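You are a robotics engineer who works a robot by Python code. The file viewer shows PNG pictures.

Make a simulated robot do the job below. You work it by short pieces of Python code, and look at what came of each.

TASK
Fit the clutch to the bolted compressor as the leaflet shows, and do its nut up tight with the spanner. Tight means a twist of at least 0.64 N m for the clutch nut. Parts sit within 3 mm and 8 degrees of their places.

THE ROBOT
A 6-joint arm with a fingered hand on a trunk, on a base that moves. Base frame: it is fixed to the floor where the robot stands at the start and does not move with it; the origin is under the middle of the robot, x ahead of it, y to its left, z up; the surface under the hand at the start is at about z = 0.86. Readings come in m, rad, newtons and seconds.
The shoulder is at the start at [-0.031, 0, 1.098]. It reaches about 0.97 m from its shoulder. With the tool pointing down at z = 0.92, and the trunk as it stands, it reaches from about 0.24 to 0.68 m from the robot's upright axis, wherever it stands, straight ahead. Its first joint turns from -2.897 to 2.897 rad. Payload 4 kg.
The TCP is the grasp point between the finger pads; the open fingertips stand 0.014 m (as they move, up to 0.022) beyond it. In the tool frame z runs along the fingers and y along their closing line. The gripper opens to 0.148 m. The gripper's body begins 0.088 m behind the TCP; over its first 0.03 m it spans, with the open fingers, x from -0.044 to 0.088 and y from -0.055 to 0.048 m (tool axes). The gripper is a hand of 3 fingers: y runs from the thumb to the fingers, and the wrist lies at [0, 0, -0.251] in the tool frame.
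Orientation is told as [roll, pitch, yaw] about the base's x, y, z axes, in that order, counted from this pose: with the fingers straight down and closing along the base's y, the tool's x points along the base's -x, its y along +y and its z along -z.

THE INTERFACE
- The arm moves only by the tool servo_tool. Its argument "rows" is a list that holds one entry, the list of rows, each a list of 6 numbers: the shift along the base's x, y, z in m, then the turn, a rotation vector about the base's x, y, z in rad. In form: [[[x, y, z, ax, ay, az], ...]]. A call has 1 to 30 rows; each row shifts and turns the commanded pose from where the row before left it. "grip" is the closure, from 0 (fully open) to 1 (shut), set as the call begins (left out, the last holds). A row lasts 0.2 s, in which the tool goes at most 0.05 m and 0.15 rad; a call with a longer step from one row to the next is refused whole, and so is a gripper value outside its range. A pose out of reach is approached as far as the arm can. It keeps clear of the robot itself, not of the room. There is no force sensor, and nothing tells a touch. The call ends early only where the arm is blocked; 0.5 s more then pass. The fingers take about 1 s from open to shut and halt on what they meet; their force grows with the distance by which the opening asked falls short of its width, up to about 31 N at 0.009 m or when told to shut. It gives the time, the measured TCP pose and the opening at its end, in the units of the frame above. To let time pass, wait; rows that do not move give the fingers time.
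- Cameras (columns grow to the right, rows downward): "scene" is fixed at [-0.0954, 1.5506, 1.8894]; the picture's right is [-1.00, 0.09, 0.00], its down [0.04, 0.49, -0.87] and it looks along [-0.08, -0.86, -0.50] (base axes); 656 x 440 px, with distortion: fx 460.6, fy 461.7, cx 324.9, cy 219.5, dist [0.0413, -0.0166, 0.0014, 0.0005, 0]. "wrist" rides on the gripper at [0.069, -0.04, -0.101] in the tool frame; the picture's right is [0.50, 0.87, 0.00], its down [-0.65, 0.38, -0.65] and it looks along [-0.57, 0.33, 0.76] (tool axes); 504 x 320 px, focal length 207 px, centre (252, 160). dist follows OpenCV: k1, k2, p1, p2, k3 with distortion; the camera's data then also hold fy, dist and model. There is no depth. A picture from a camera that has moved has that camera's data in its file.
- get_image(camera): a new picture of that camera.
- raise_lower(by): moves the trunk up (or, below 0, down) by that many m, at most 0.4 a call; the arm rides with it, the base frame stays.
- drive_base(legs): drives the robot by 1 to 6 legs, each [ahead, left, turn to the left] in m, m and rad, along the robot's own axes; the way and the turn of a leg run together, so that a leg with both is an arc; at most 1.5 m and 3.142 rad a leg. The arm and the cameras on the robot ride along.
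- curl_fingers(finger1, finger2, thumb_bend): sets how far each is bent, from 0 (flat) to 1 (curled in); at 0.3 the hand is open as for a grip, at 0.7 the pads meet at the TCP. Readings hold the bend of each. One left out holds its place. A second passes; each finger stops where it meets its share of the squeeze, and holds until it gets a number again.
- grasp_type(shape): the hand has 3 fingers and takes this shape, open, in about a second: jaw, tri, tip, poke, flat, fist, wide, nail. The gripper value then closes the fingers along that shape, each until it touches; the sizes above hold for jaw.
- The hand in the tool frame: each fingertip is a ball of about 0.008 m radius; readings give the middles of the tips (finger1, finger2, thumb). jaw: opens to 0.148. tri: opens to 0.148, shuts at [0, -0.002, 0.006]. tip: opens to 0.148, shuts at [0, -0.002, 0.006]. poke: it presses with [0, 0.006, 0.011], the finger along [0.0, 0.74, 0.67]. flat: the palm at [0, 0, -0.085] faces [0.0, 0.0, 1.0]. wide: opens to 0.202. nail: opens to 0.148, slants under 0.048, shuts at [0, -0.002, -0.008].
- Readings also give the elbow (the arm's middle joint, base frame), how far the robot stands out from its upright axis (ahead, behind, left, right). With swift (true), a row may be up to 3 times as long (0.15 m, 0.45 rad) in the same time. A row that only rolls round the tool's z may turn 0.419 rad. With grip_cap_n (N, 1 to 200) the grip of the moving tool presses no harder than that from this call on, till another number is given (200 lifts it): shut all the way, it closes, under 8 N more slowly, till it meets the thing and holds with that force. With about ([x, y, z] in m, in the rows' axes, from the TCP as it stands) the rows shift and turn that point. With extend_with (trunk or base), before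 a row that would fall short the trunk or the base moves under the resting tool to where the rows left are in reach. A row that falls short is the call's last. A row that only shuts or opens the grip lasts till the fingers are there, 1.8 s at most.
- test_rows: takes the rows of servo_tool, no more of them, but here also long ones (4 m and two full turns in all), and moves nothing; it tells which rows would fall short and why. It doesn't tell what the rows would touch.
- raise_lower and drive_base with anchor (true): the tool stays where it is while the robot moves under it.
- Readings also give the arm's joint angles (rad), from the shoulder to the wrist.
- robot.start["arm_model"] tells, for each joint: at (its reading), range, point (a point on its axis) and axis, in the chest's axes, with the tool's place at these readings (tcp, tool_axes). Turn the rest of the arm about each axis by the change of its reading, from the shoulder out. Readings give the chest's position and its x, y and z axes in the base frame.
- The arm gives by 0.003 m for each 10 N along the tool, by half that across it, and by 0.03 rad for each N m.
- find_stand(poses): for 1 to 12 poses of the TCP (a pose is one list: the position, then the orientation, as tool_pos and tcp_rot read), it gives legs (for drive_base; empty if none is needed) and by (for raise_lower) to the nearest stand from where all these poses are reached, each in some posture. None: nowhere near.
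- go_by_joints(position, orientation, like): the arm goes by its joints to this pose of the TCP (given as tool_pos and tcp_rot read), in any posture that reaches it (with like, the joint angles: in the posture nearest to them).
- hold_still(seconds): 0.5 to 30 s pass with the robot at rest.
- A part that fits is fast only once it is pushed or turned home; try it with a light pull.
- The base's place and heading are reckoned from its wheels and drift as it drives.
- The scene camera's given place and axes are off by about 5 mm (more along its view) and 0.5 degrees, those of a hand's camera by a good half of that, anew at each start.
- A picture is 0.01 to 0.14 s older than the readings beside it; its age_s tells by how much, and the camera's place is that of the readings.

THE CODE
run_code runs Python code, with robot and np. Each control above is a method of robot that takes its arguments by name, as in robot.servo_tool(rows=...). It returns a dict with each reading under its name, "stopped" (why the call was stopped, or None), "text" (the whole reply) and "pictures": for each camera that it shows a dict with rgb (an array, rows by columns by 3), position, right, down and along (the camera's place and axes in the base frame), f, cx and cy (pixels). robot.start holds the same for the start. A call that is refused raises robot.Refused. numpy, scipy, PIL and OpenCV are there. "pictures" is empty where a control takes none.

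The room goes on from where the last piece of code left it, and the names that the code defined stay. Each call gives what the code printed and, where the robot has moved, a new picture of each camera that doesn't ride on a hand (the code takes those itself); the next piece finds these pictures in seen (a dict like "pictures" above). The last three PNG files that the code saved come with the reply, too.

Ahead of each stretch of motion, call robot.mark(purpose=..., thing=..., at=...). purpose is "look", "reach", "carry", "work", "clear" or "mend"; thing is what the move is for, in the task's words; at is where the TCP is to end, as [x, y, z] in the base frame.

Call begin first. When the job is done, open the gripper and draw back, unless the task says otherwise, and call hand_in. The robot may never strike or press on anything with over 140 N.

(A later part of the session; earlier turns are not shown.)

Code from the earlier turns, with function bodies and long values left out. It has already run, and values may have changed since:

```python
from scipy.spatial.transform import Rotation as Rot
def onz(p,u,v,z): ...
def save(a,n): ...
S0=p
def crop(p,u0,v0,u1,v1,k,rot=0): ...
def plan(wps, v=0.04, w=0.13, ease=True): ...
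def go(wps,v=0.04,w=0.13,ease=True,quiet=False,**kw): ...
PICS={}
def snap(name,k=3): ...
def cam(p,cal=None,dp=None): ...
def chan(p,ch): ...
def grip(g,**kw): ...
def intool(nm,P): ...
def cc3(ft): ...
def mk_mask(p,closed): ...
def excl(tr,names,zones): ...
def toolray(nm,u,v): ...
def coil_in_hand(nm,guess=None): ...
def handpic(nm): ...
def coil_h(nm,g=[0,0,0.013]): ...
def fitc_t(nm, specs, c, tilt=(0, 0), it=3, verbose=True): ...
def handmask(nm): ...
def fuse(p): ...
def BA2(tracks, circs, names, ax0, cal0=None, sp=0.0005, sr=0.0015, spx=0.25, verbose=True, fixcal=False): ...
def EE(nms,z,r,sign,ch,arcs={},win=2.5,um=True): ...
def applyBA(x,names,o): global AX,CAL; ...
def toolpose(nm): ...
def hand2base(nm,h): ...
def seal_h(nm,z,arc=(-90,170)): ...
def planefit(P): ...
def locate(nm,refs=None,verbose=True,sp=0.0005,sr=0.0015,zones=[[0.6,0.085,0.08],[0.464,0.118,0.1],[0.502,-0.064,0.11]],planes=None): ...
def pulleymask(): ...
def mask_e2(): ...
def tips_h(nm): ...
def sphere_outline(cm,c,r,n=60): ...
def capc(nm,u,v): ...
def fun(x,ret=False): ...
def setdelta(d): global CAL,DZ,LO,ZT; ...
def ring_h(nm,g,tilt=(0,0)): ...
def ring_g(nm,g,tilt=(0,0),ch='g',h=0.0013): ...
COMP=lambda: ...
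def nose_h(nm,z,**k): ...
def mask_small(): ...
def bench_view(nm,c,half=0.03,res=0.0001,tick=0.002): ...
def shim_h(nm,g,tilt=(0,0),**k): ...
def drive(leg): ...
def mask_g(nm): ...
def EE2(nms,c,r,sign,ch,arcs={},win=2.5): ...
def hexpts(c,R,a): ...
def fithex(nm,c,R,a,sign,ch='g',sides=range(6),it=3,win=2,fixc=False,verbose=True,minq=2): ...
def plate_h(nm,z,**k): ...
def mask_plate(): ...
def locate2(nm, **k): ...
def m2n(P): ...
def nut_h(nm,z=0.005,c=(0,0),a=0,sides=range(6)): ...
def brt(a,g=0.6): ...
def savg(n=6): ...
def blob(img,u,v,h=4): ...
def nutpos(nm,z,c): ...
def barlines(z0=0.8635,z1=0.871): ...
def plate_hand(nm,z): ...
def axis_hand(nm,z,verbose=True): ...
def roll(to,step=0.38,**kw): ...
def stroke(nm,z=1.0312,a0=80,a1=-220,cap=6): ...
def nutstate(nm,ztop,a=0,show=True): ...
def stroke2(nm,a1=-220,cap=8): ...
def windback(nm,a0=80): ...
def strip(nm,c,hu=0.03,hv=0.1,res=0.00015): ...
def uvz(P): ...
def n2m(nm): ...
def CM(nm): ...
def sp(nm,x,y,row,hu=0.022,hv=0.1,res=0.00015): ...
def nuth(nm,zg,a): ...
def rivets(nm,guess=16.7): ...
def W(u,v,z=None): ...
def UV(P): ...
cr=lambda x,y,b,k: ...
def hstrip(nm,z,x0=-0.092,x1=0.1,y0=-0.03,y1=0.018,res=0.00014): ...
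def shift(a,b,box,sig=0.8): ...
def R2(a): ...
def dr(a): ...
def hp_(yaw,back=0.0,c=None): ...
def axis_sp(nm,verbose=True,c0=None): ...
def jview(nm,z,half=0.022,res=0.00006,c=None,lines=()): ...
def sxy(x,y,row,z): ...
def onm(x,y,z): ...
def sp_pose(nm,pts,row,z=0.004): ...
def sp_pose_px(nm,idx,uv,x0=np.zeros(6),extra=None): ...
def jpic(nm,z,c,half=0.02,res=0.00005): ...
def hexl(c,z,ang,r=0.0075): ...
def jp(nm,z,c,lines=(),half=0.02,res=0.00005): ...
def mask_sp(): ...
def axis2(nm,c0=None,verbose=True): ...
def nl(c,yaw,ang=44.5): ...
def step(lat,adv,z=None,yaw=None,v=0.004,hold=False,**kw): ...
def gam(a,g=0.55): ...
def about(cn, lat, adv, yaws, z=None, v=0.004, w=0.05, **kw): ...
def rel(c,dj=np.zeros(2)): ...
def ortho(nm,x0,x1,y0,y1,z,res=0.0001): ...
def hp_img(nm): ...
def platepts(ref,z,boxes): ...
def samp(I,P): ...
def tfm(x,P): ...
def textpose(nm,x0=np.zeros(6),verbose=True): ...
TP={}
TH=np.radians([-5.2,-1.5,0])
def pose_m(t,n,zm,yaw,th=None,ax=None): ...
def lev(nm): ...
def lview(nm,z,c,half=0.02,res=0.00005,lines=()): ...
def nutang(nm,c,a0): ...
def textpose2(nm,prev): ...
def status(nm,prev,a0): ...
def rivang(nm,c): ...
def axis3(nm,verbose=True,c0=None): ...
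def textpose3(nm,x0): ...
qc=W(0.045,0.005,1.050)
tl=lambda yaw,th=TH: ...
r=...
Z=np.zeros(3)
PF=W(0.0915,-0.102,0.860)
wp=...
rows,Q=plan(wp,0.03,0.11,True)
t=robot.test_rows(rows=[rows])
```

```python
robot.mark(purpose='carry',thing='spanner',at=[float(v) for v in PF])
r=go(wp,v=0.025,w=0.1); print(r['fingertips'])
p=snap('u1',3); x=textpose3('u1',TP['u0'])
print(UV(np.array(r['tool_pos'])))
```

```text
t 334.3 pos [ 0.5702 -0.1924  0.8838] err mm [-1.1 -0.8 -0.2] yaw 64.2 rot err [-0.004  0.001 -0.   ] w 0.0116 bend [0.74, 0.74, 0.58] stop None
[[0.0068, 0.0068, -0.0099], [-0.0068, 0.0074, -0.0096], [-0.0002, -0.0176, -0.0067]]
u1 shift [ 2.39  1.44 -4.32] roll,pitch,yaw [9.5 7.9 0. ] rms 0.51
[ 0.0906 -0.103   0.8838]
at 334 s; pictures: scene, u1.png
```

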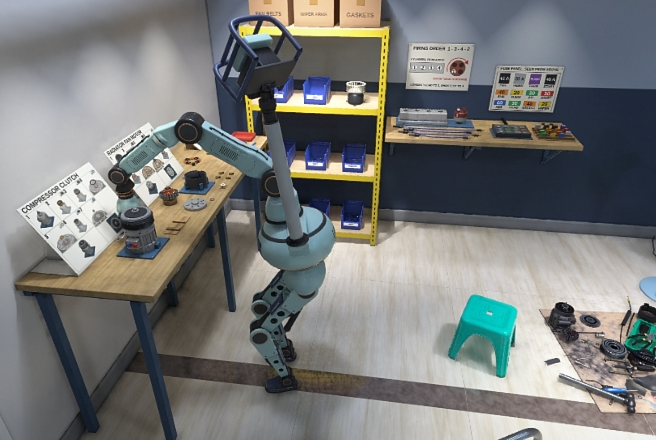

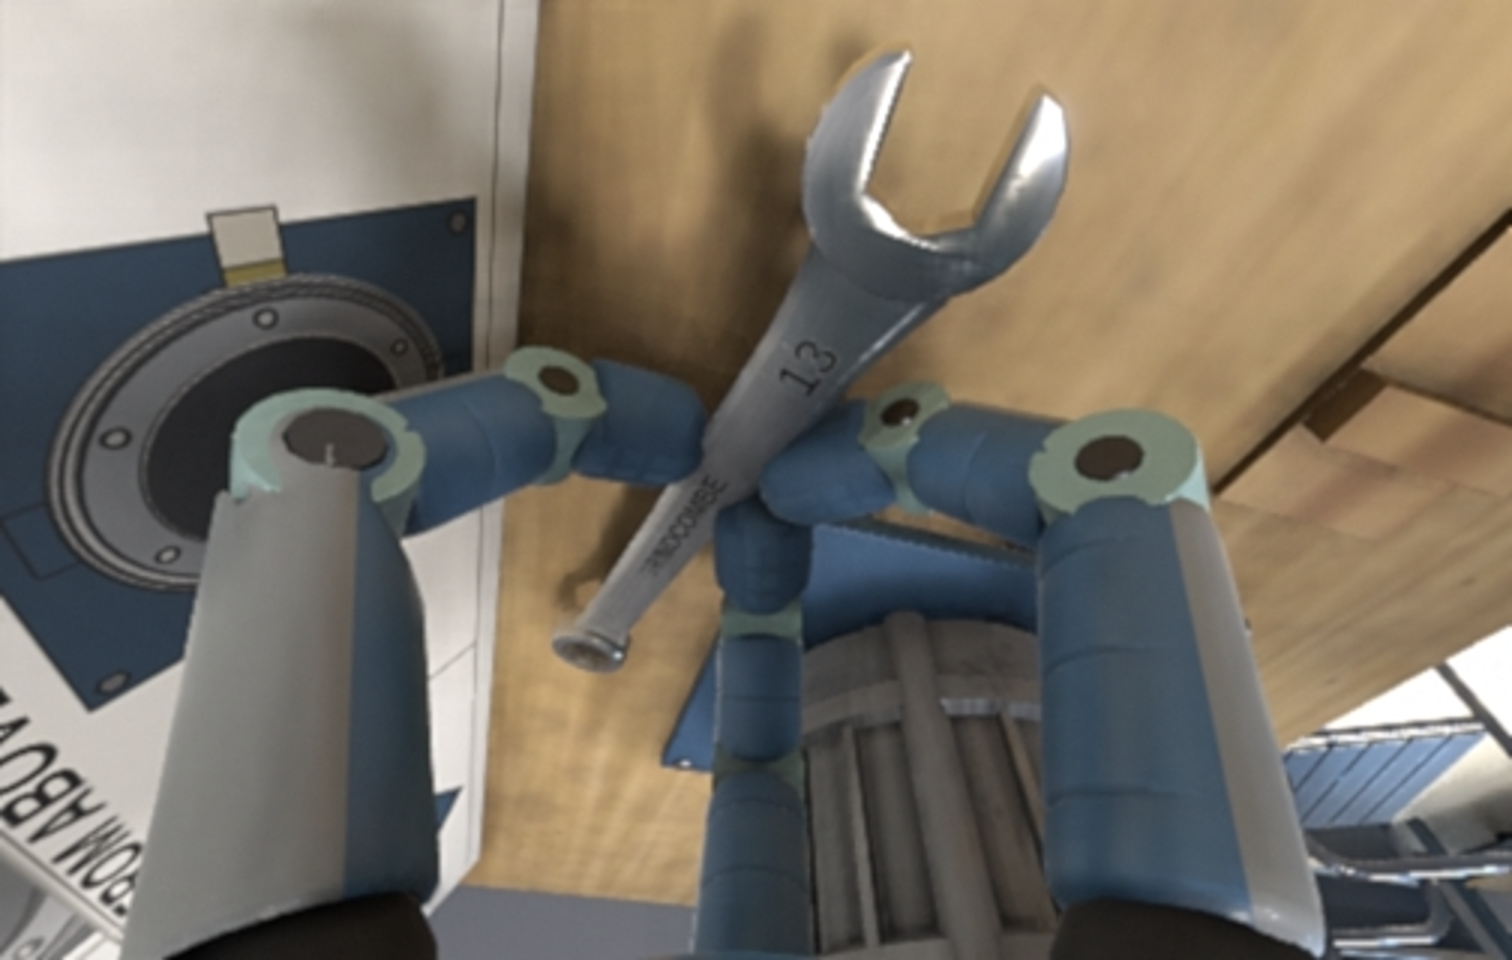

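```python
r=go([(np.r_[PF[:2],0.8603],64.2,Z)],v=0.006); print(r['fingertips'])
p=snap('u2',0); x=textpose3('u2',TP['u1']*[1,1,1,0.5,0,1])
robot.mark(purpose='clear',thing='spanner',at=[float(v) for v in W(0.075,-0.16,1.0)])
r=grip(0.80); 
p=snap('u3',3)
save(np.vstack([hstrip(n,0.005) for n in('u2','u3')]),'hs.png')
```

```text
t 335.7 pos [ 0.57   -0.1925  0.8609] err mm [-1.3 -0.9  0.6] yaw 64.2 rot err [-0.003 -0.002 -0.   ] w 0.0116 bend [0.74, 0.74, 0.58] stop None
[[0.0068, 0.0068, -0.0099], [-0.0068, 0.0074, -0.0096], [-0.0002, -0.0176, -0.0067]]
u2 shift [ 2.59  1.54 -4.69] roll,pitch,yaw [ 7.7 -0.9 -0. ] rms 0.48
t 337.0 pos [ 0.5701 -0.1925  0.8605] err mm [-1.2 -0.9  0.2] yaw 64.2 rot err [-0.002 -0.001 -0.001] w 0.0317 bend [0.67, 0.64, 0.56] stop None
[[0.0198, 0.0116, -0.0079], [-0.0239, 0.0126, -0.0077], [0.0005, -0.0229, -0.0079]]
at 337 s; pictures: scene, u3.png, hs.png
```

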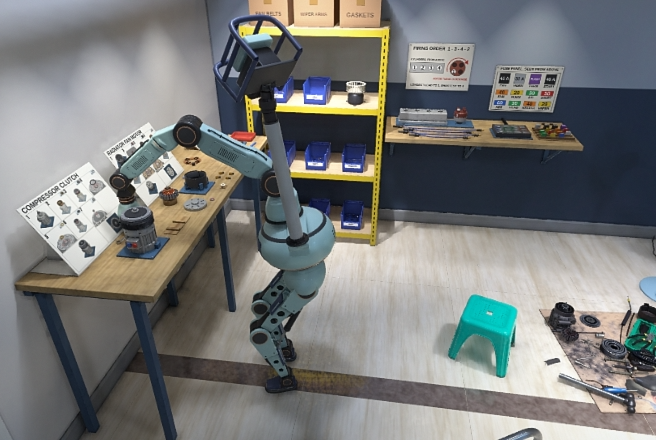

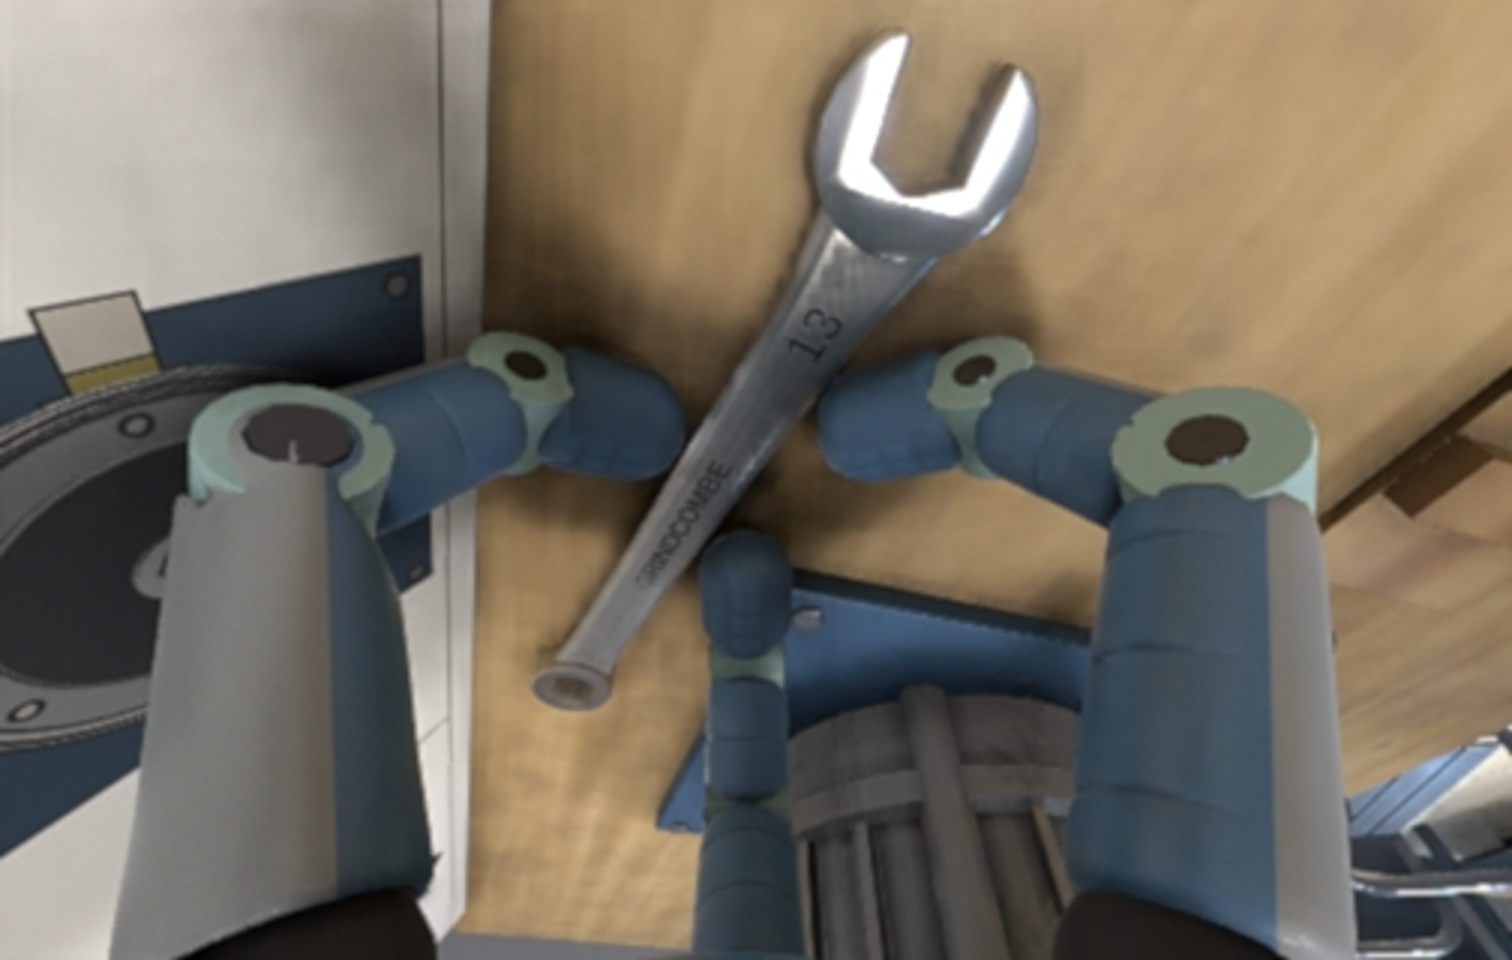

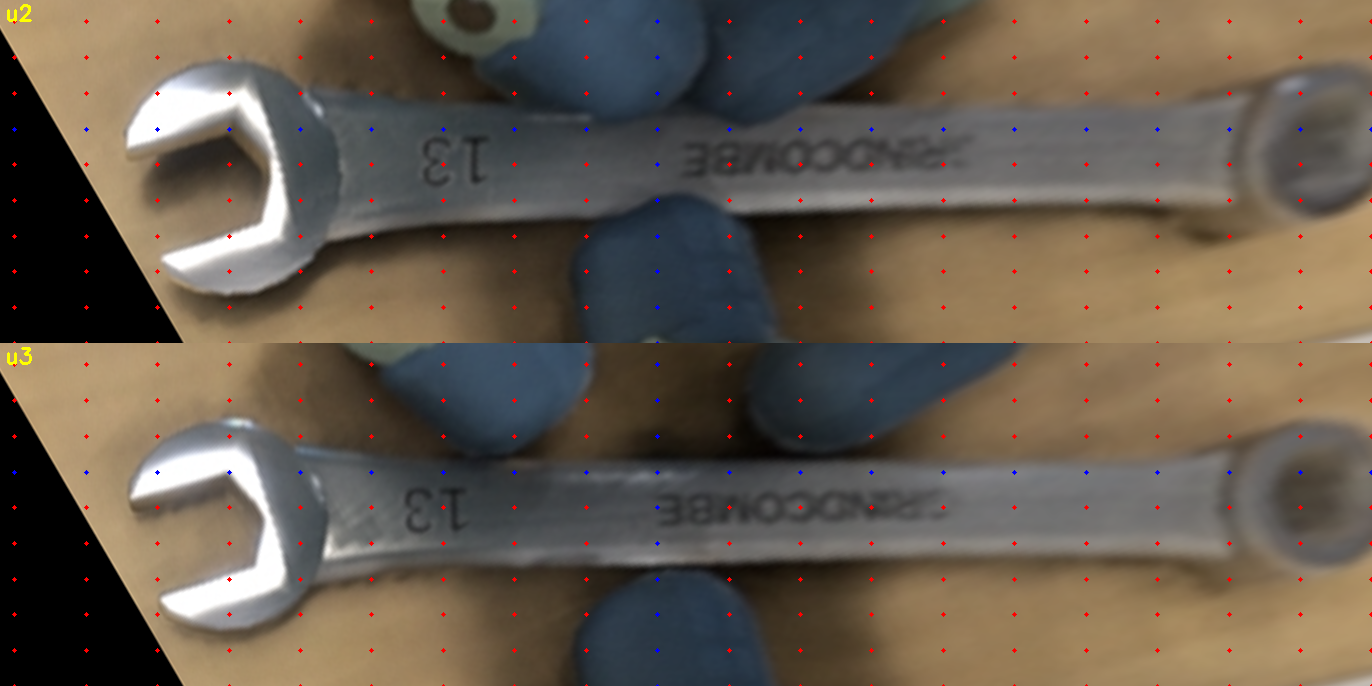

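```python
PE=W(-0.01,-0.2,1.12)
robot.mark(purpose='clear',thing='hand clear of the compressor',at=[float(v) for v in PE])
r=go([(np.r_[PF[:2],0.885],64.2,Z),(W(0.088,-0.125,0.93),63,Z),(W(0.07,-0.165,1.0),58,Z)],v=0.03,w=0.1)
p=snap('v0',3)
r=go([(W(0.03,-0.19,1.075),52,Z),(PE,46,Z)],v=0.035,w=0.1,grip=0.0,grip_cap_n=200)
p=snap('v1',3)
S=savg(6); save(np.hstack([crop(S0,10,110,270,300,3),crop(S,10,110,270,300,3)]),'sc.png')
```

```text
t 338.9 pos [ 0.5355 -0.2504  1.    ] err mm [-0.6 -2.3  0. ] yaw 58.0 rot err [0.001 0.001 0.004] w 0.0298 bend [0.67, 0.66, 0.56] stop None
t 340.6 pos [ 0.4503 -0.2653  1.1199] err mm [ 0.1 -1.3 -0.1] yaw 46.0 rot err [ 0.004 -0.001 -0.002] w 0.1468 bend [0.3, 0.3, 0.3] stop None
at 341 s; pictures: scene, v0.png, v1.png, sc.png
```

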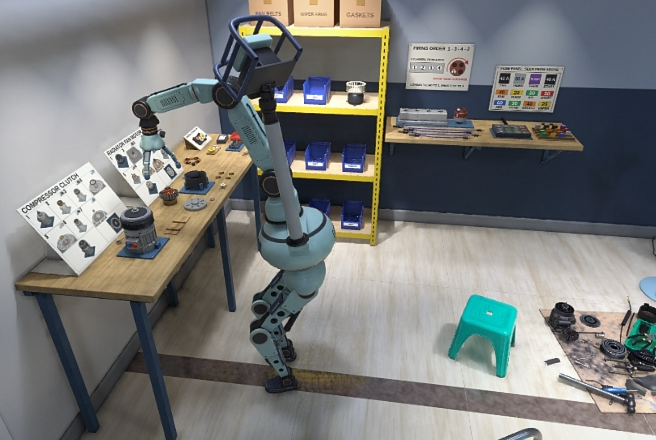

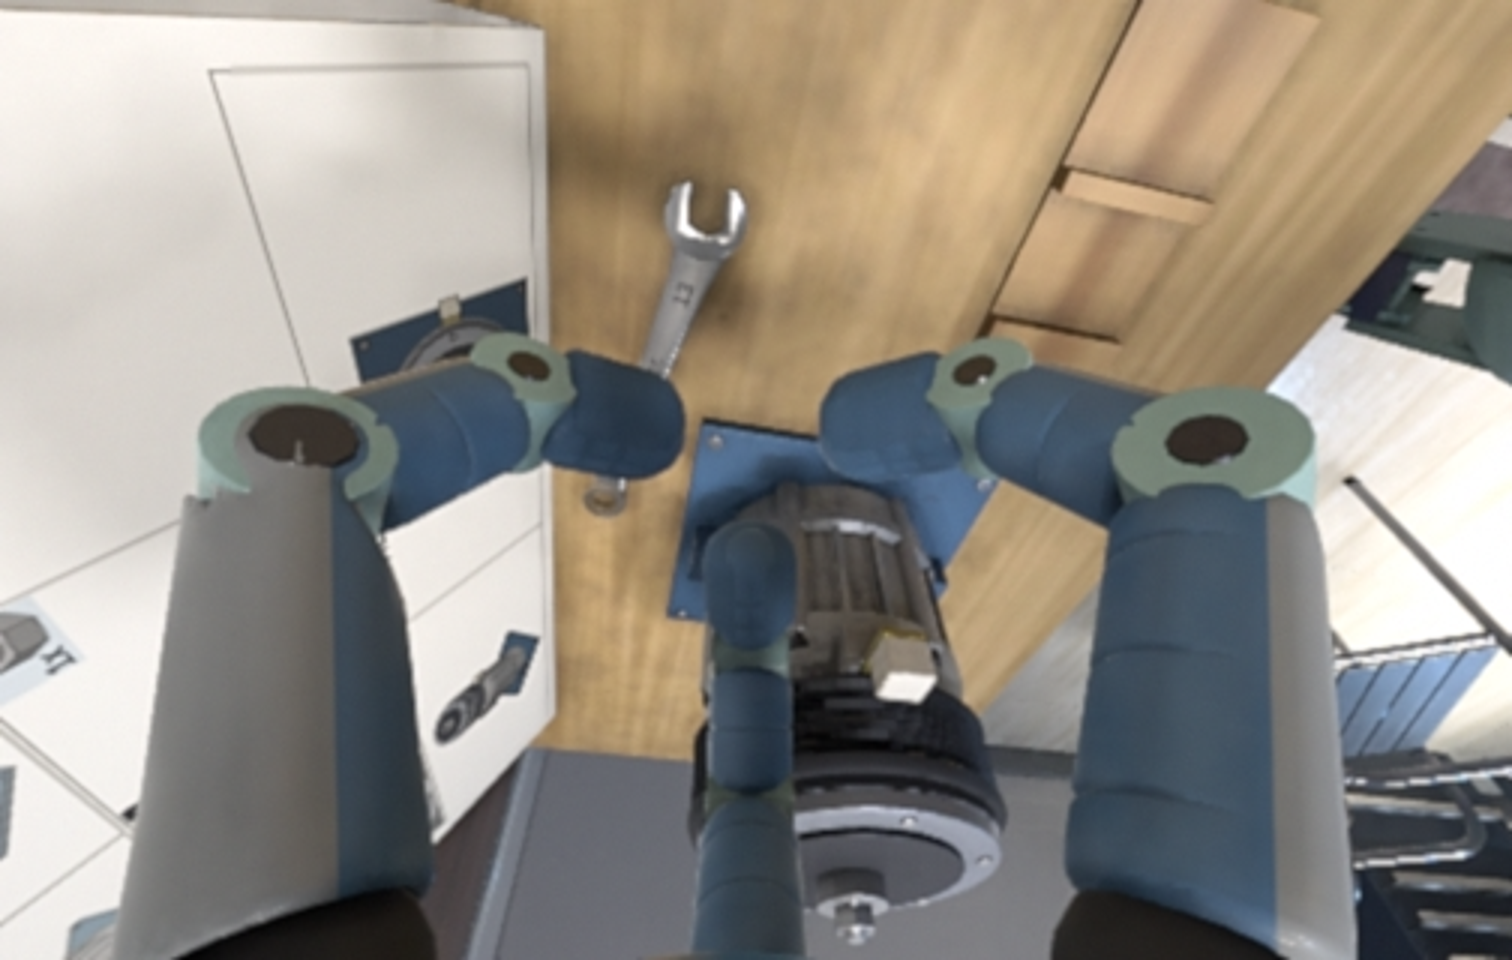

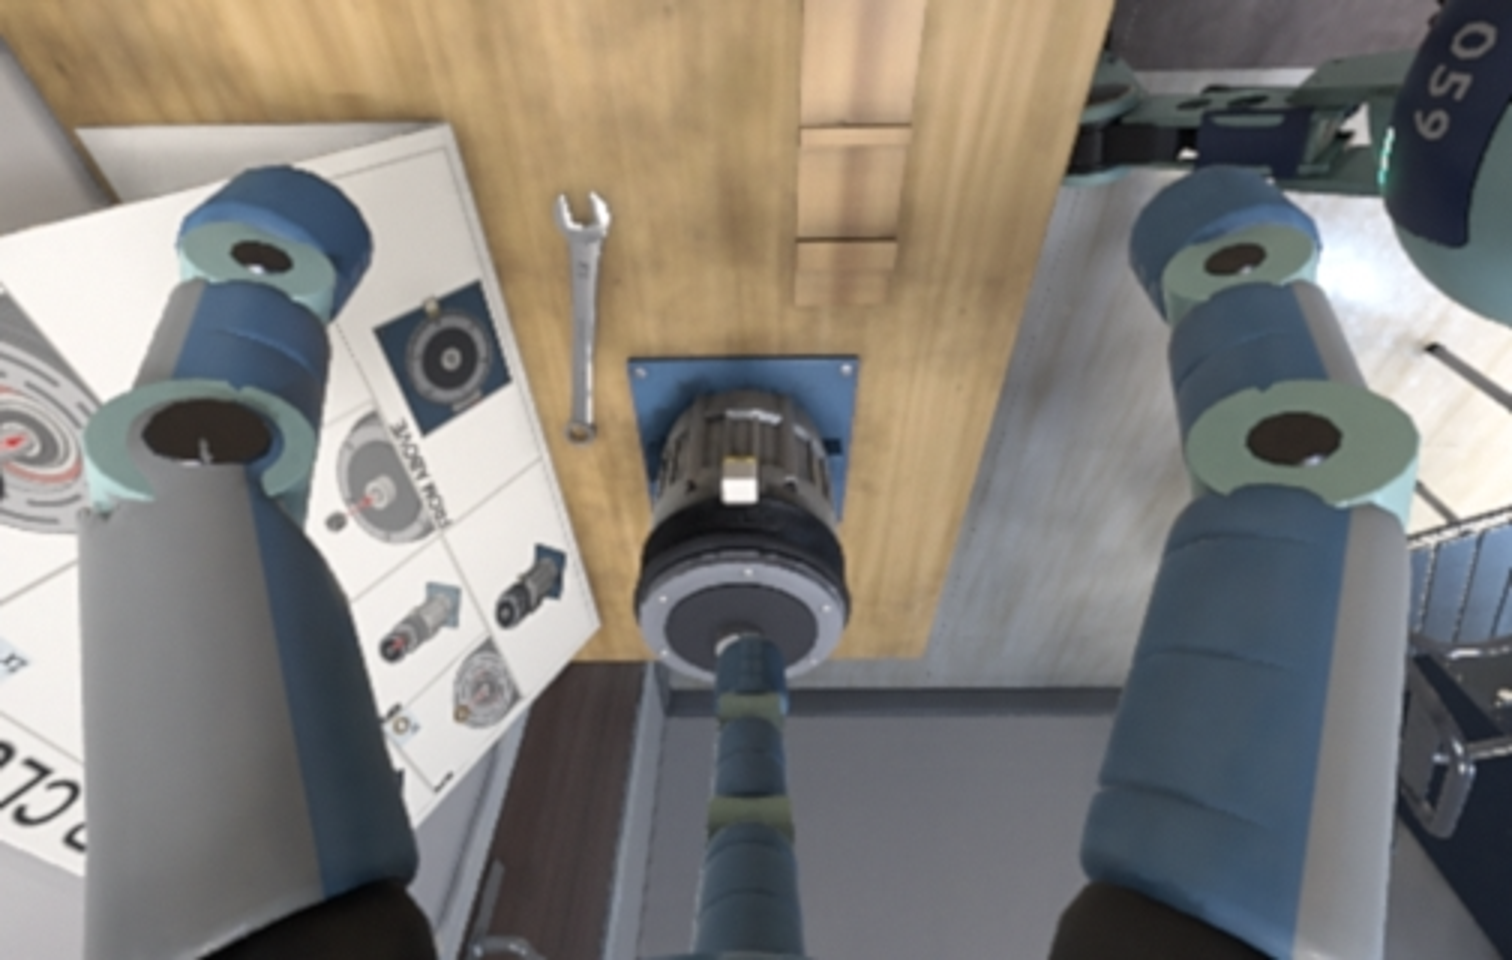

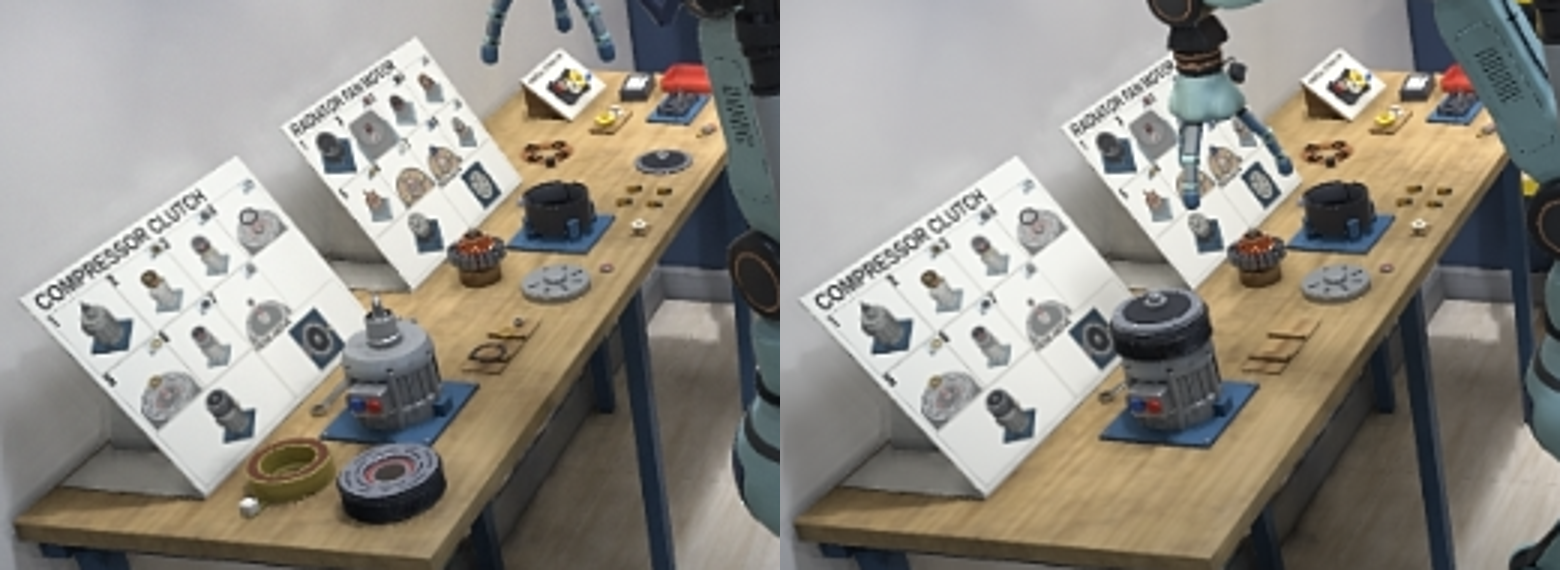

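```python
p=PICS['v1']; cm=cam(p)
j=UV(onz(cm,583/3-.5,215/3-.5,0.8635)); g=UV(onz(cm,581/3-.5,432/3-.5,0.866)); print('jaw',j,'ring',g,'dir %.1f'%np.degrees(np.arctan2(*(g-j)[1::-1])))
com=j[:2]+(g-j)[:2]*0.46; print('com',com,'from start mm %.0f'%(np.linalg.norm(com-[0.109,-0.065])*1e3))
save(crop(PICS['v0'],250,262,340,320,12),'j.png')
```

```text
jaw [ 0.0847 -0.1652  0.8635] ring [ 0.1146 -0.0194  0.866 ] dir 78.4
com [ 0.0985 -0.0981] from start mm 35
at 341 s; pictures: j.png
```

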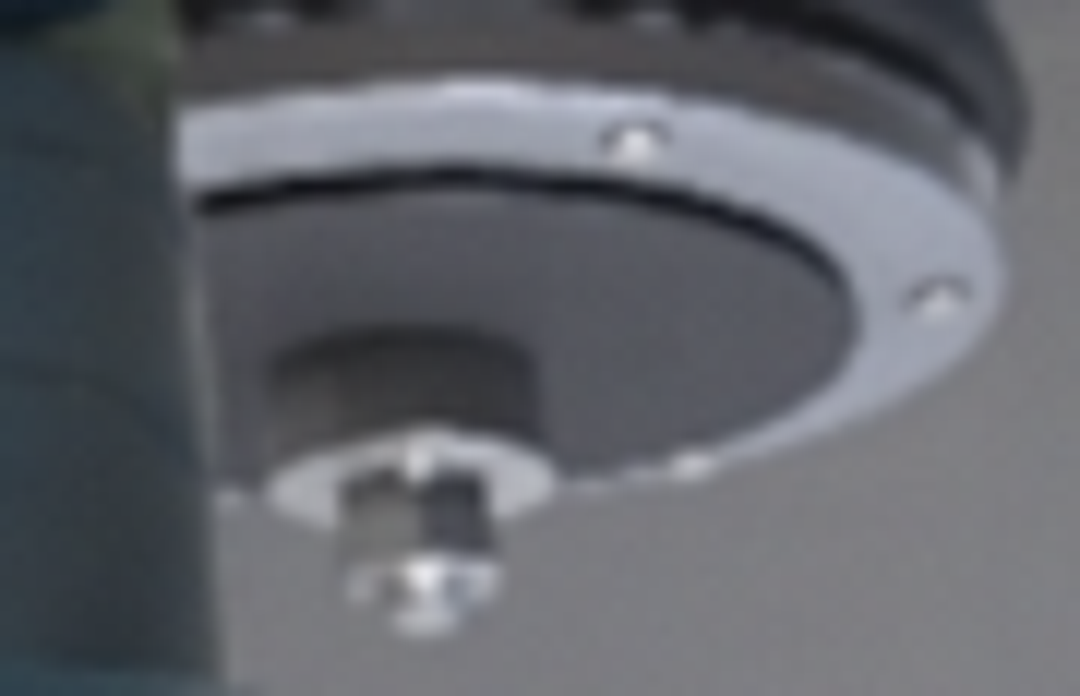

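Request:
hand_in()

```text
Handed in.
```

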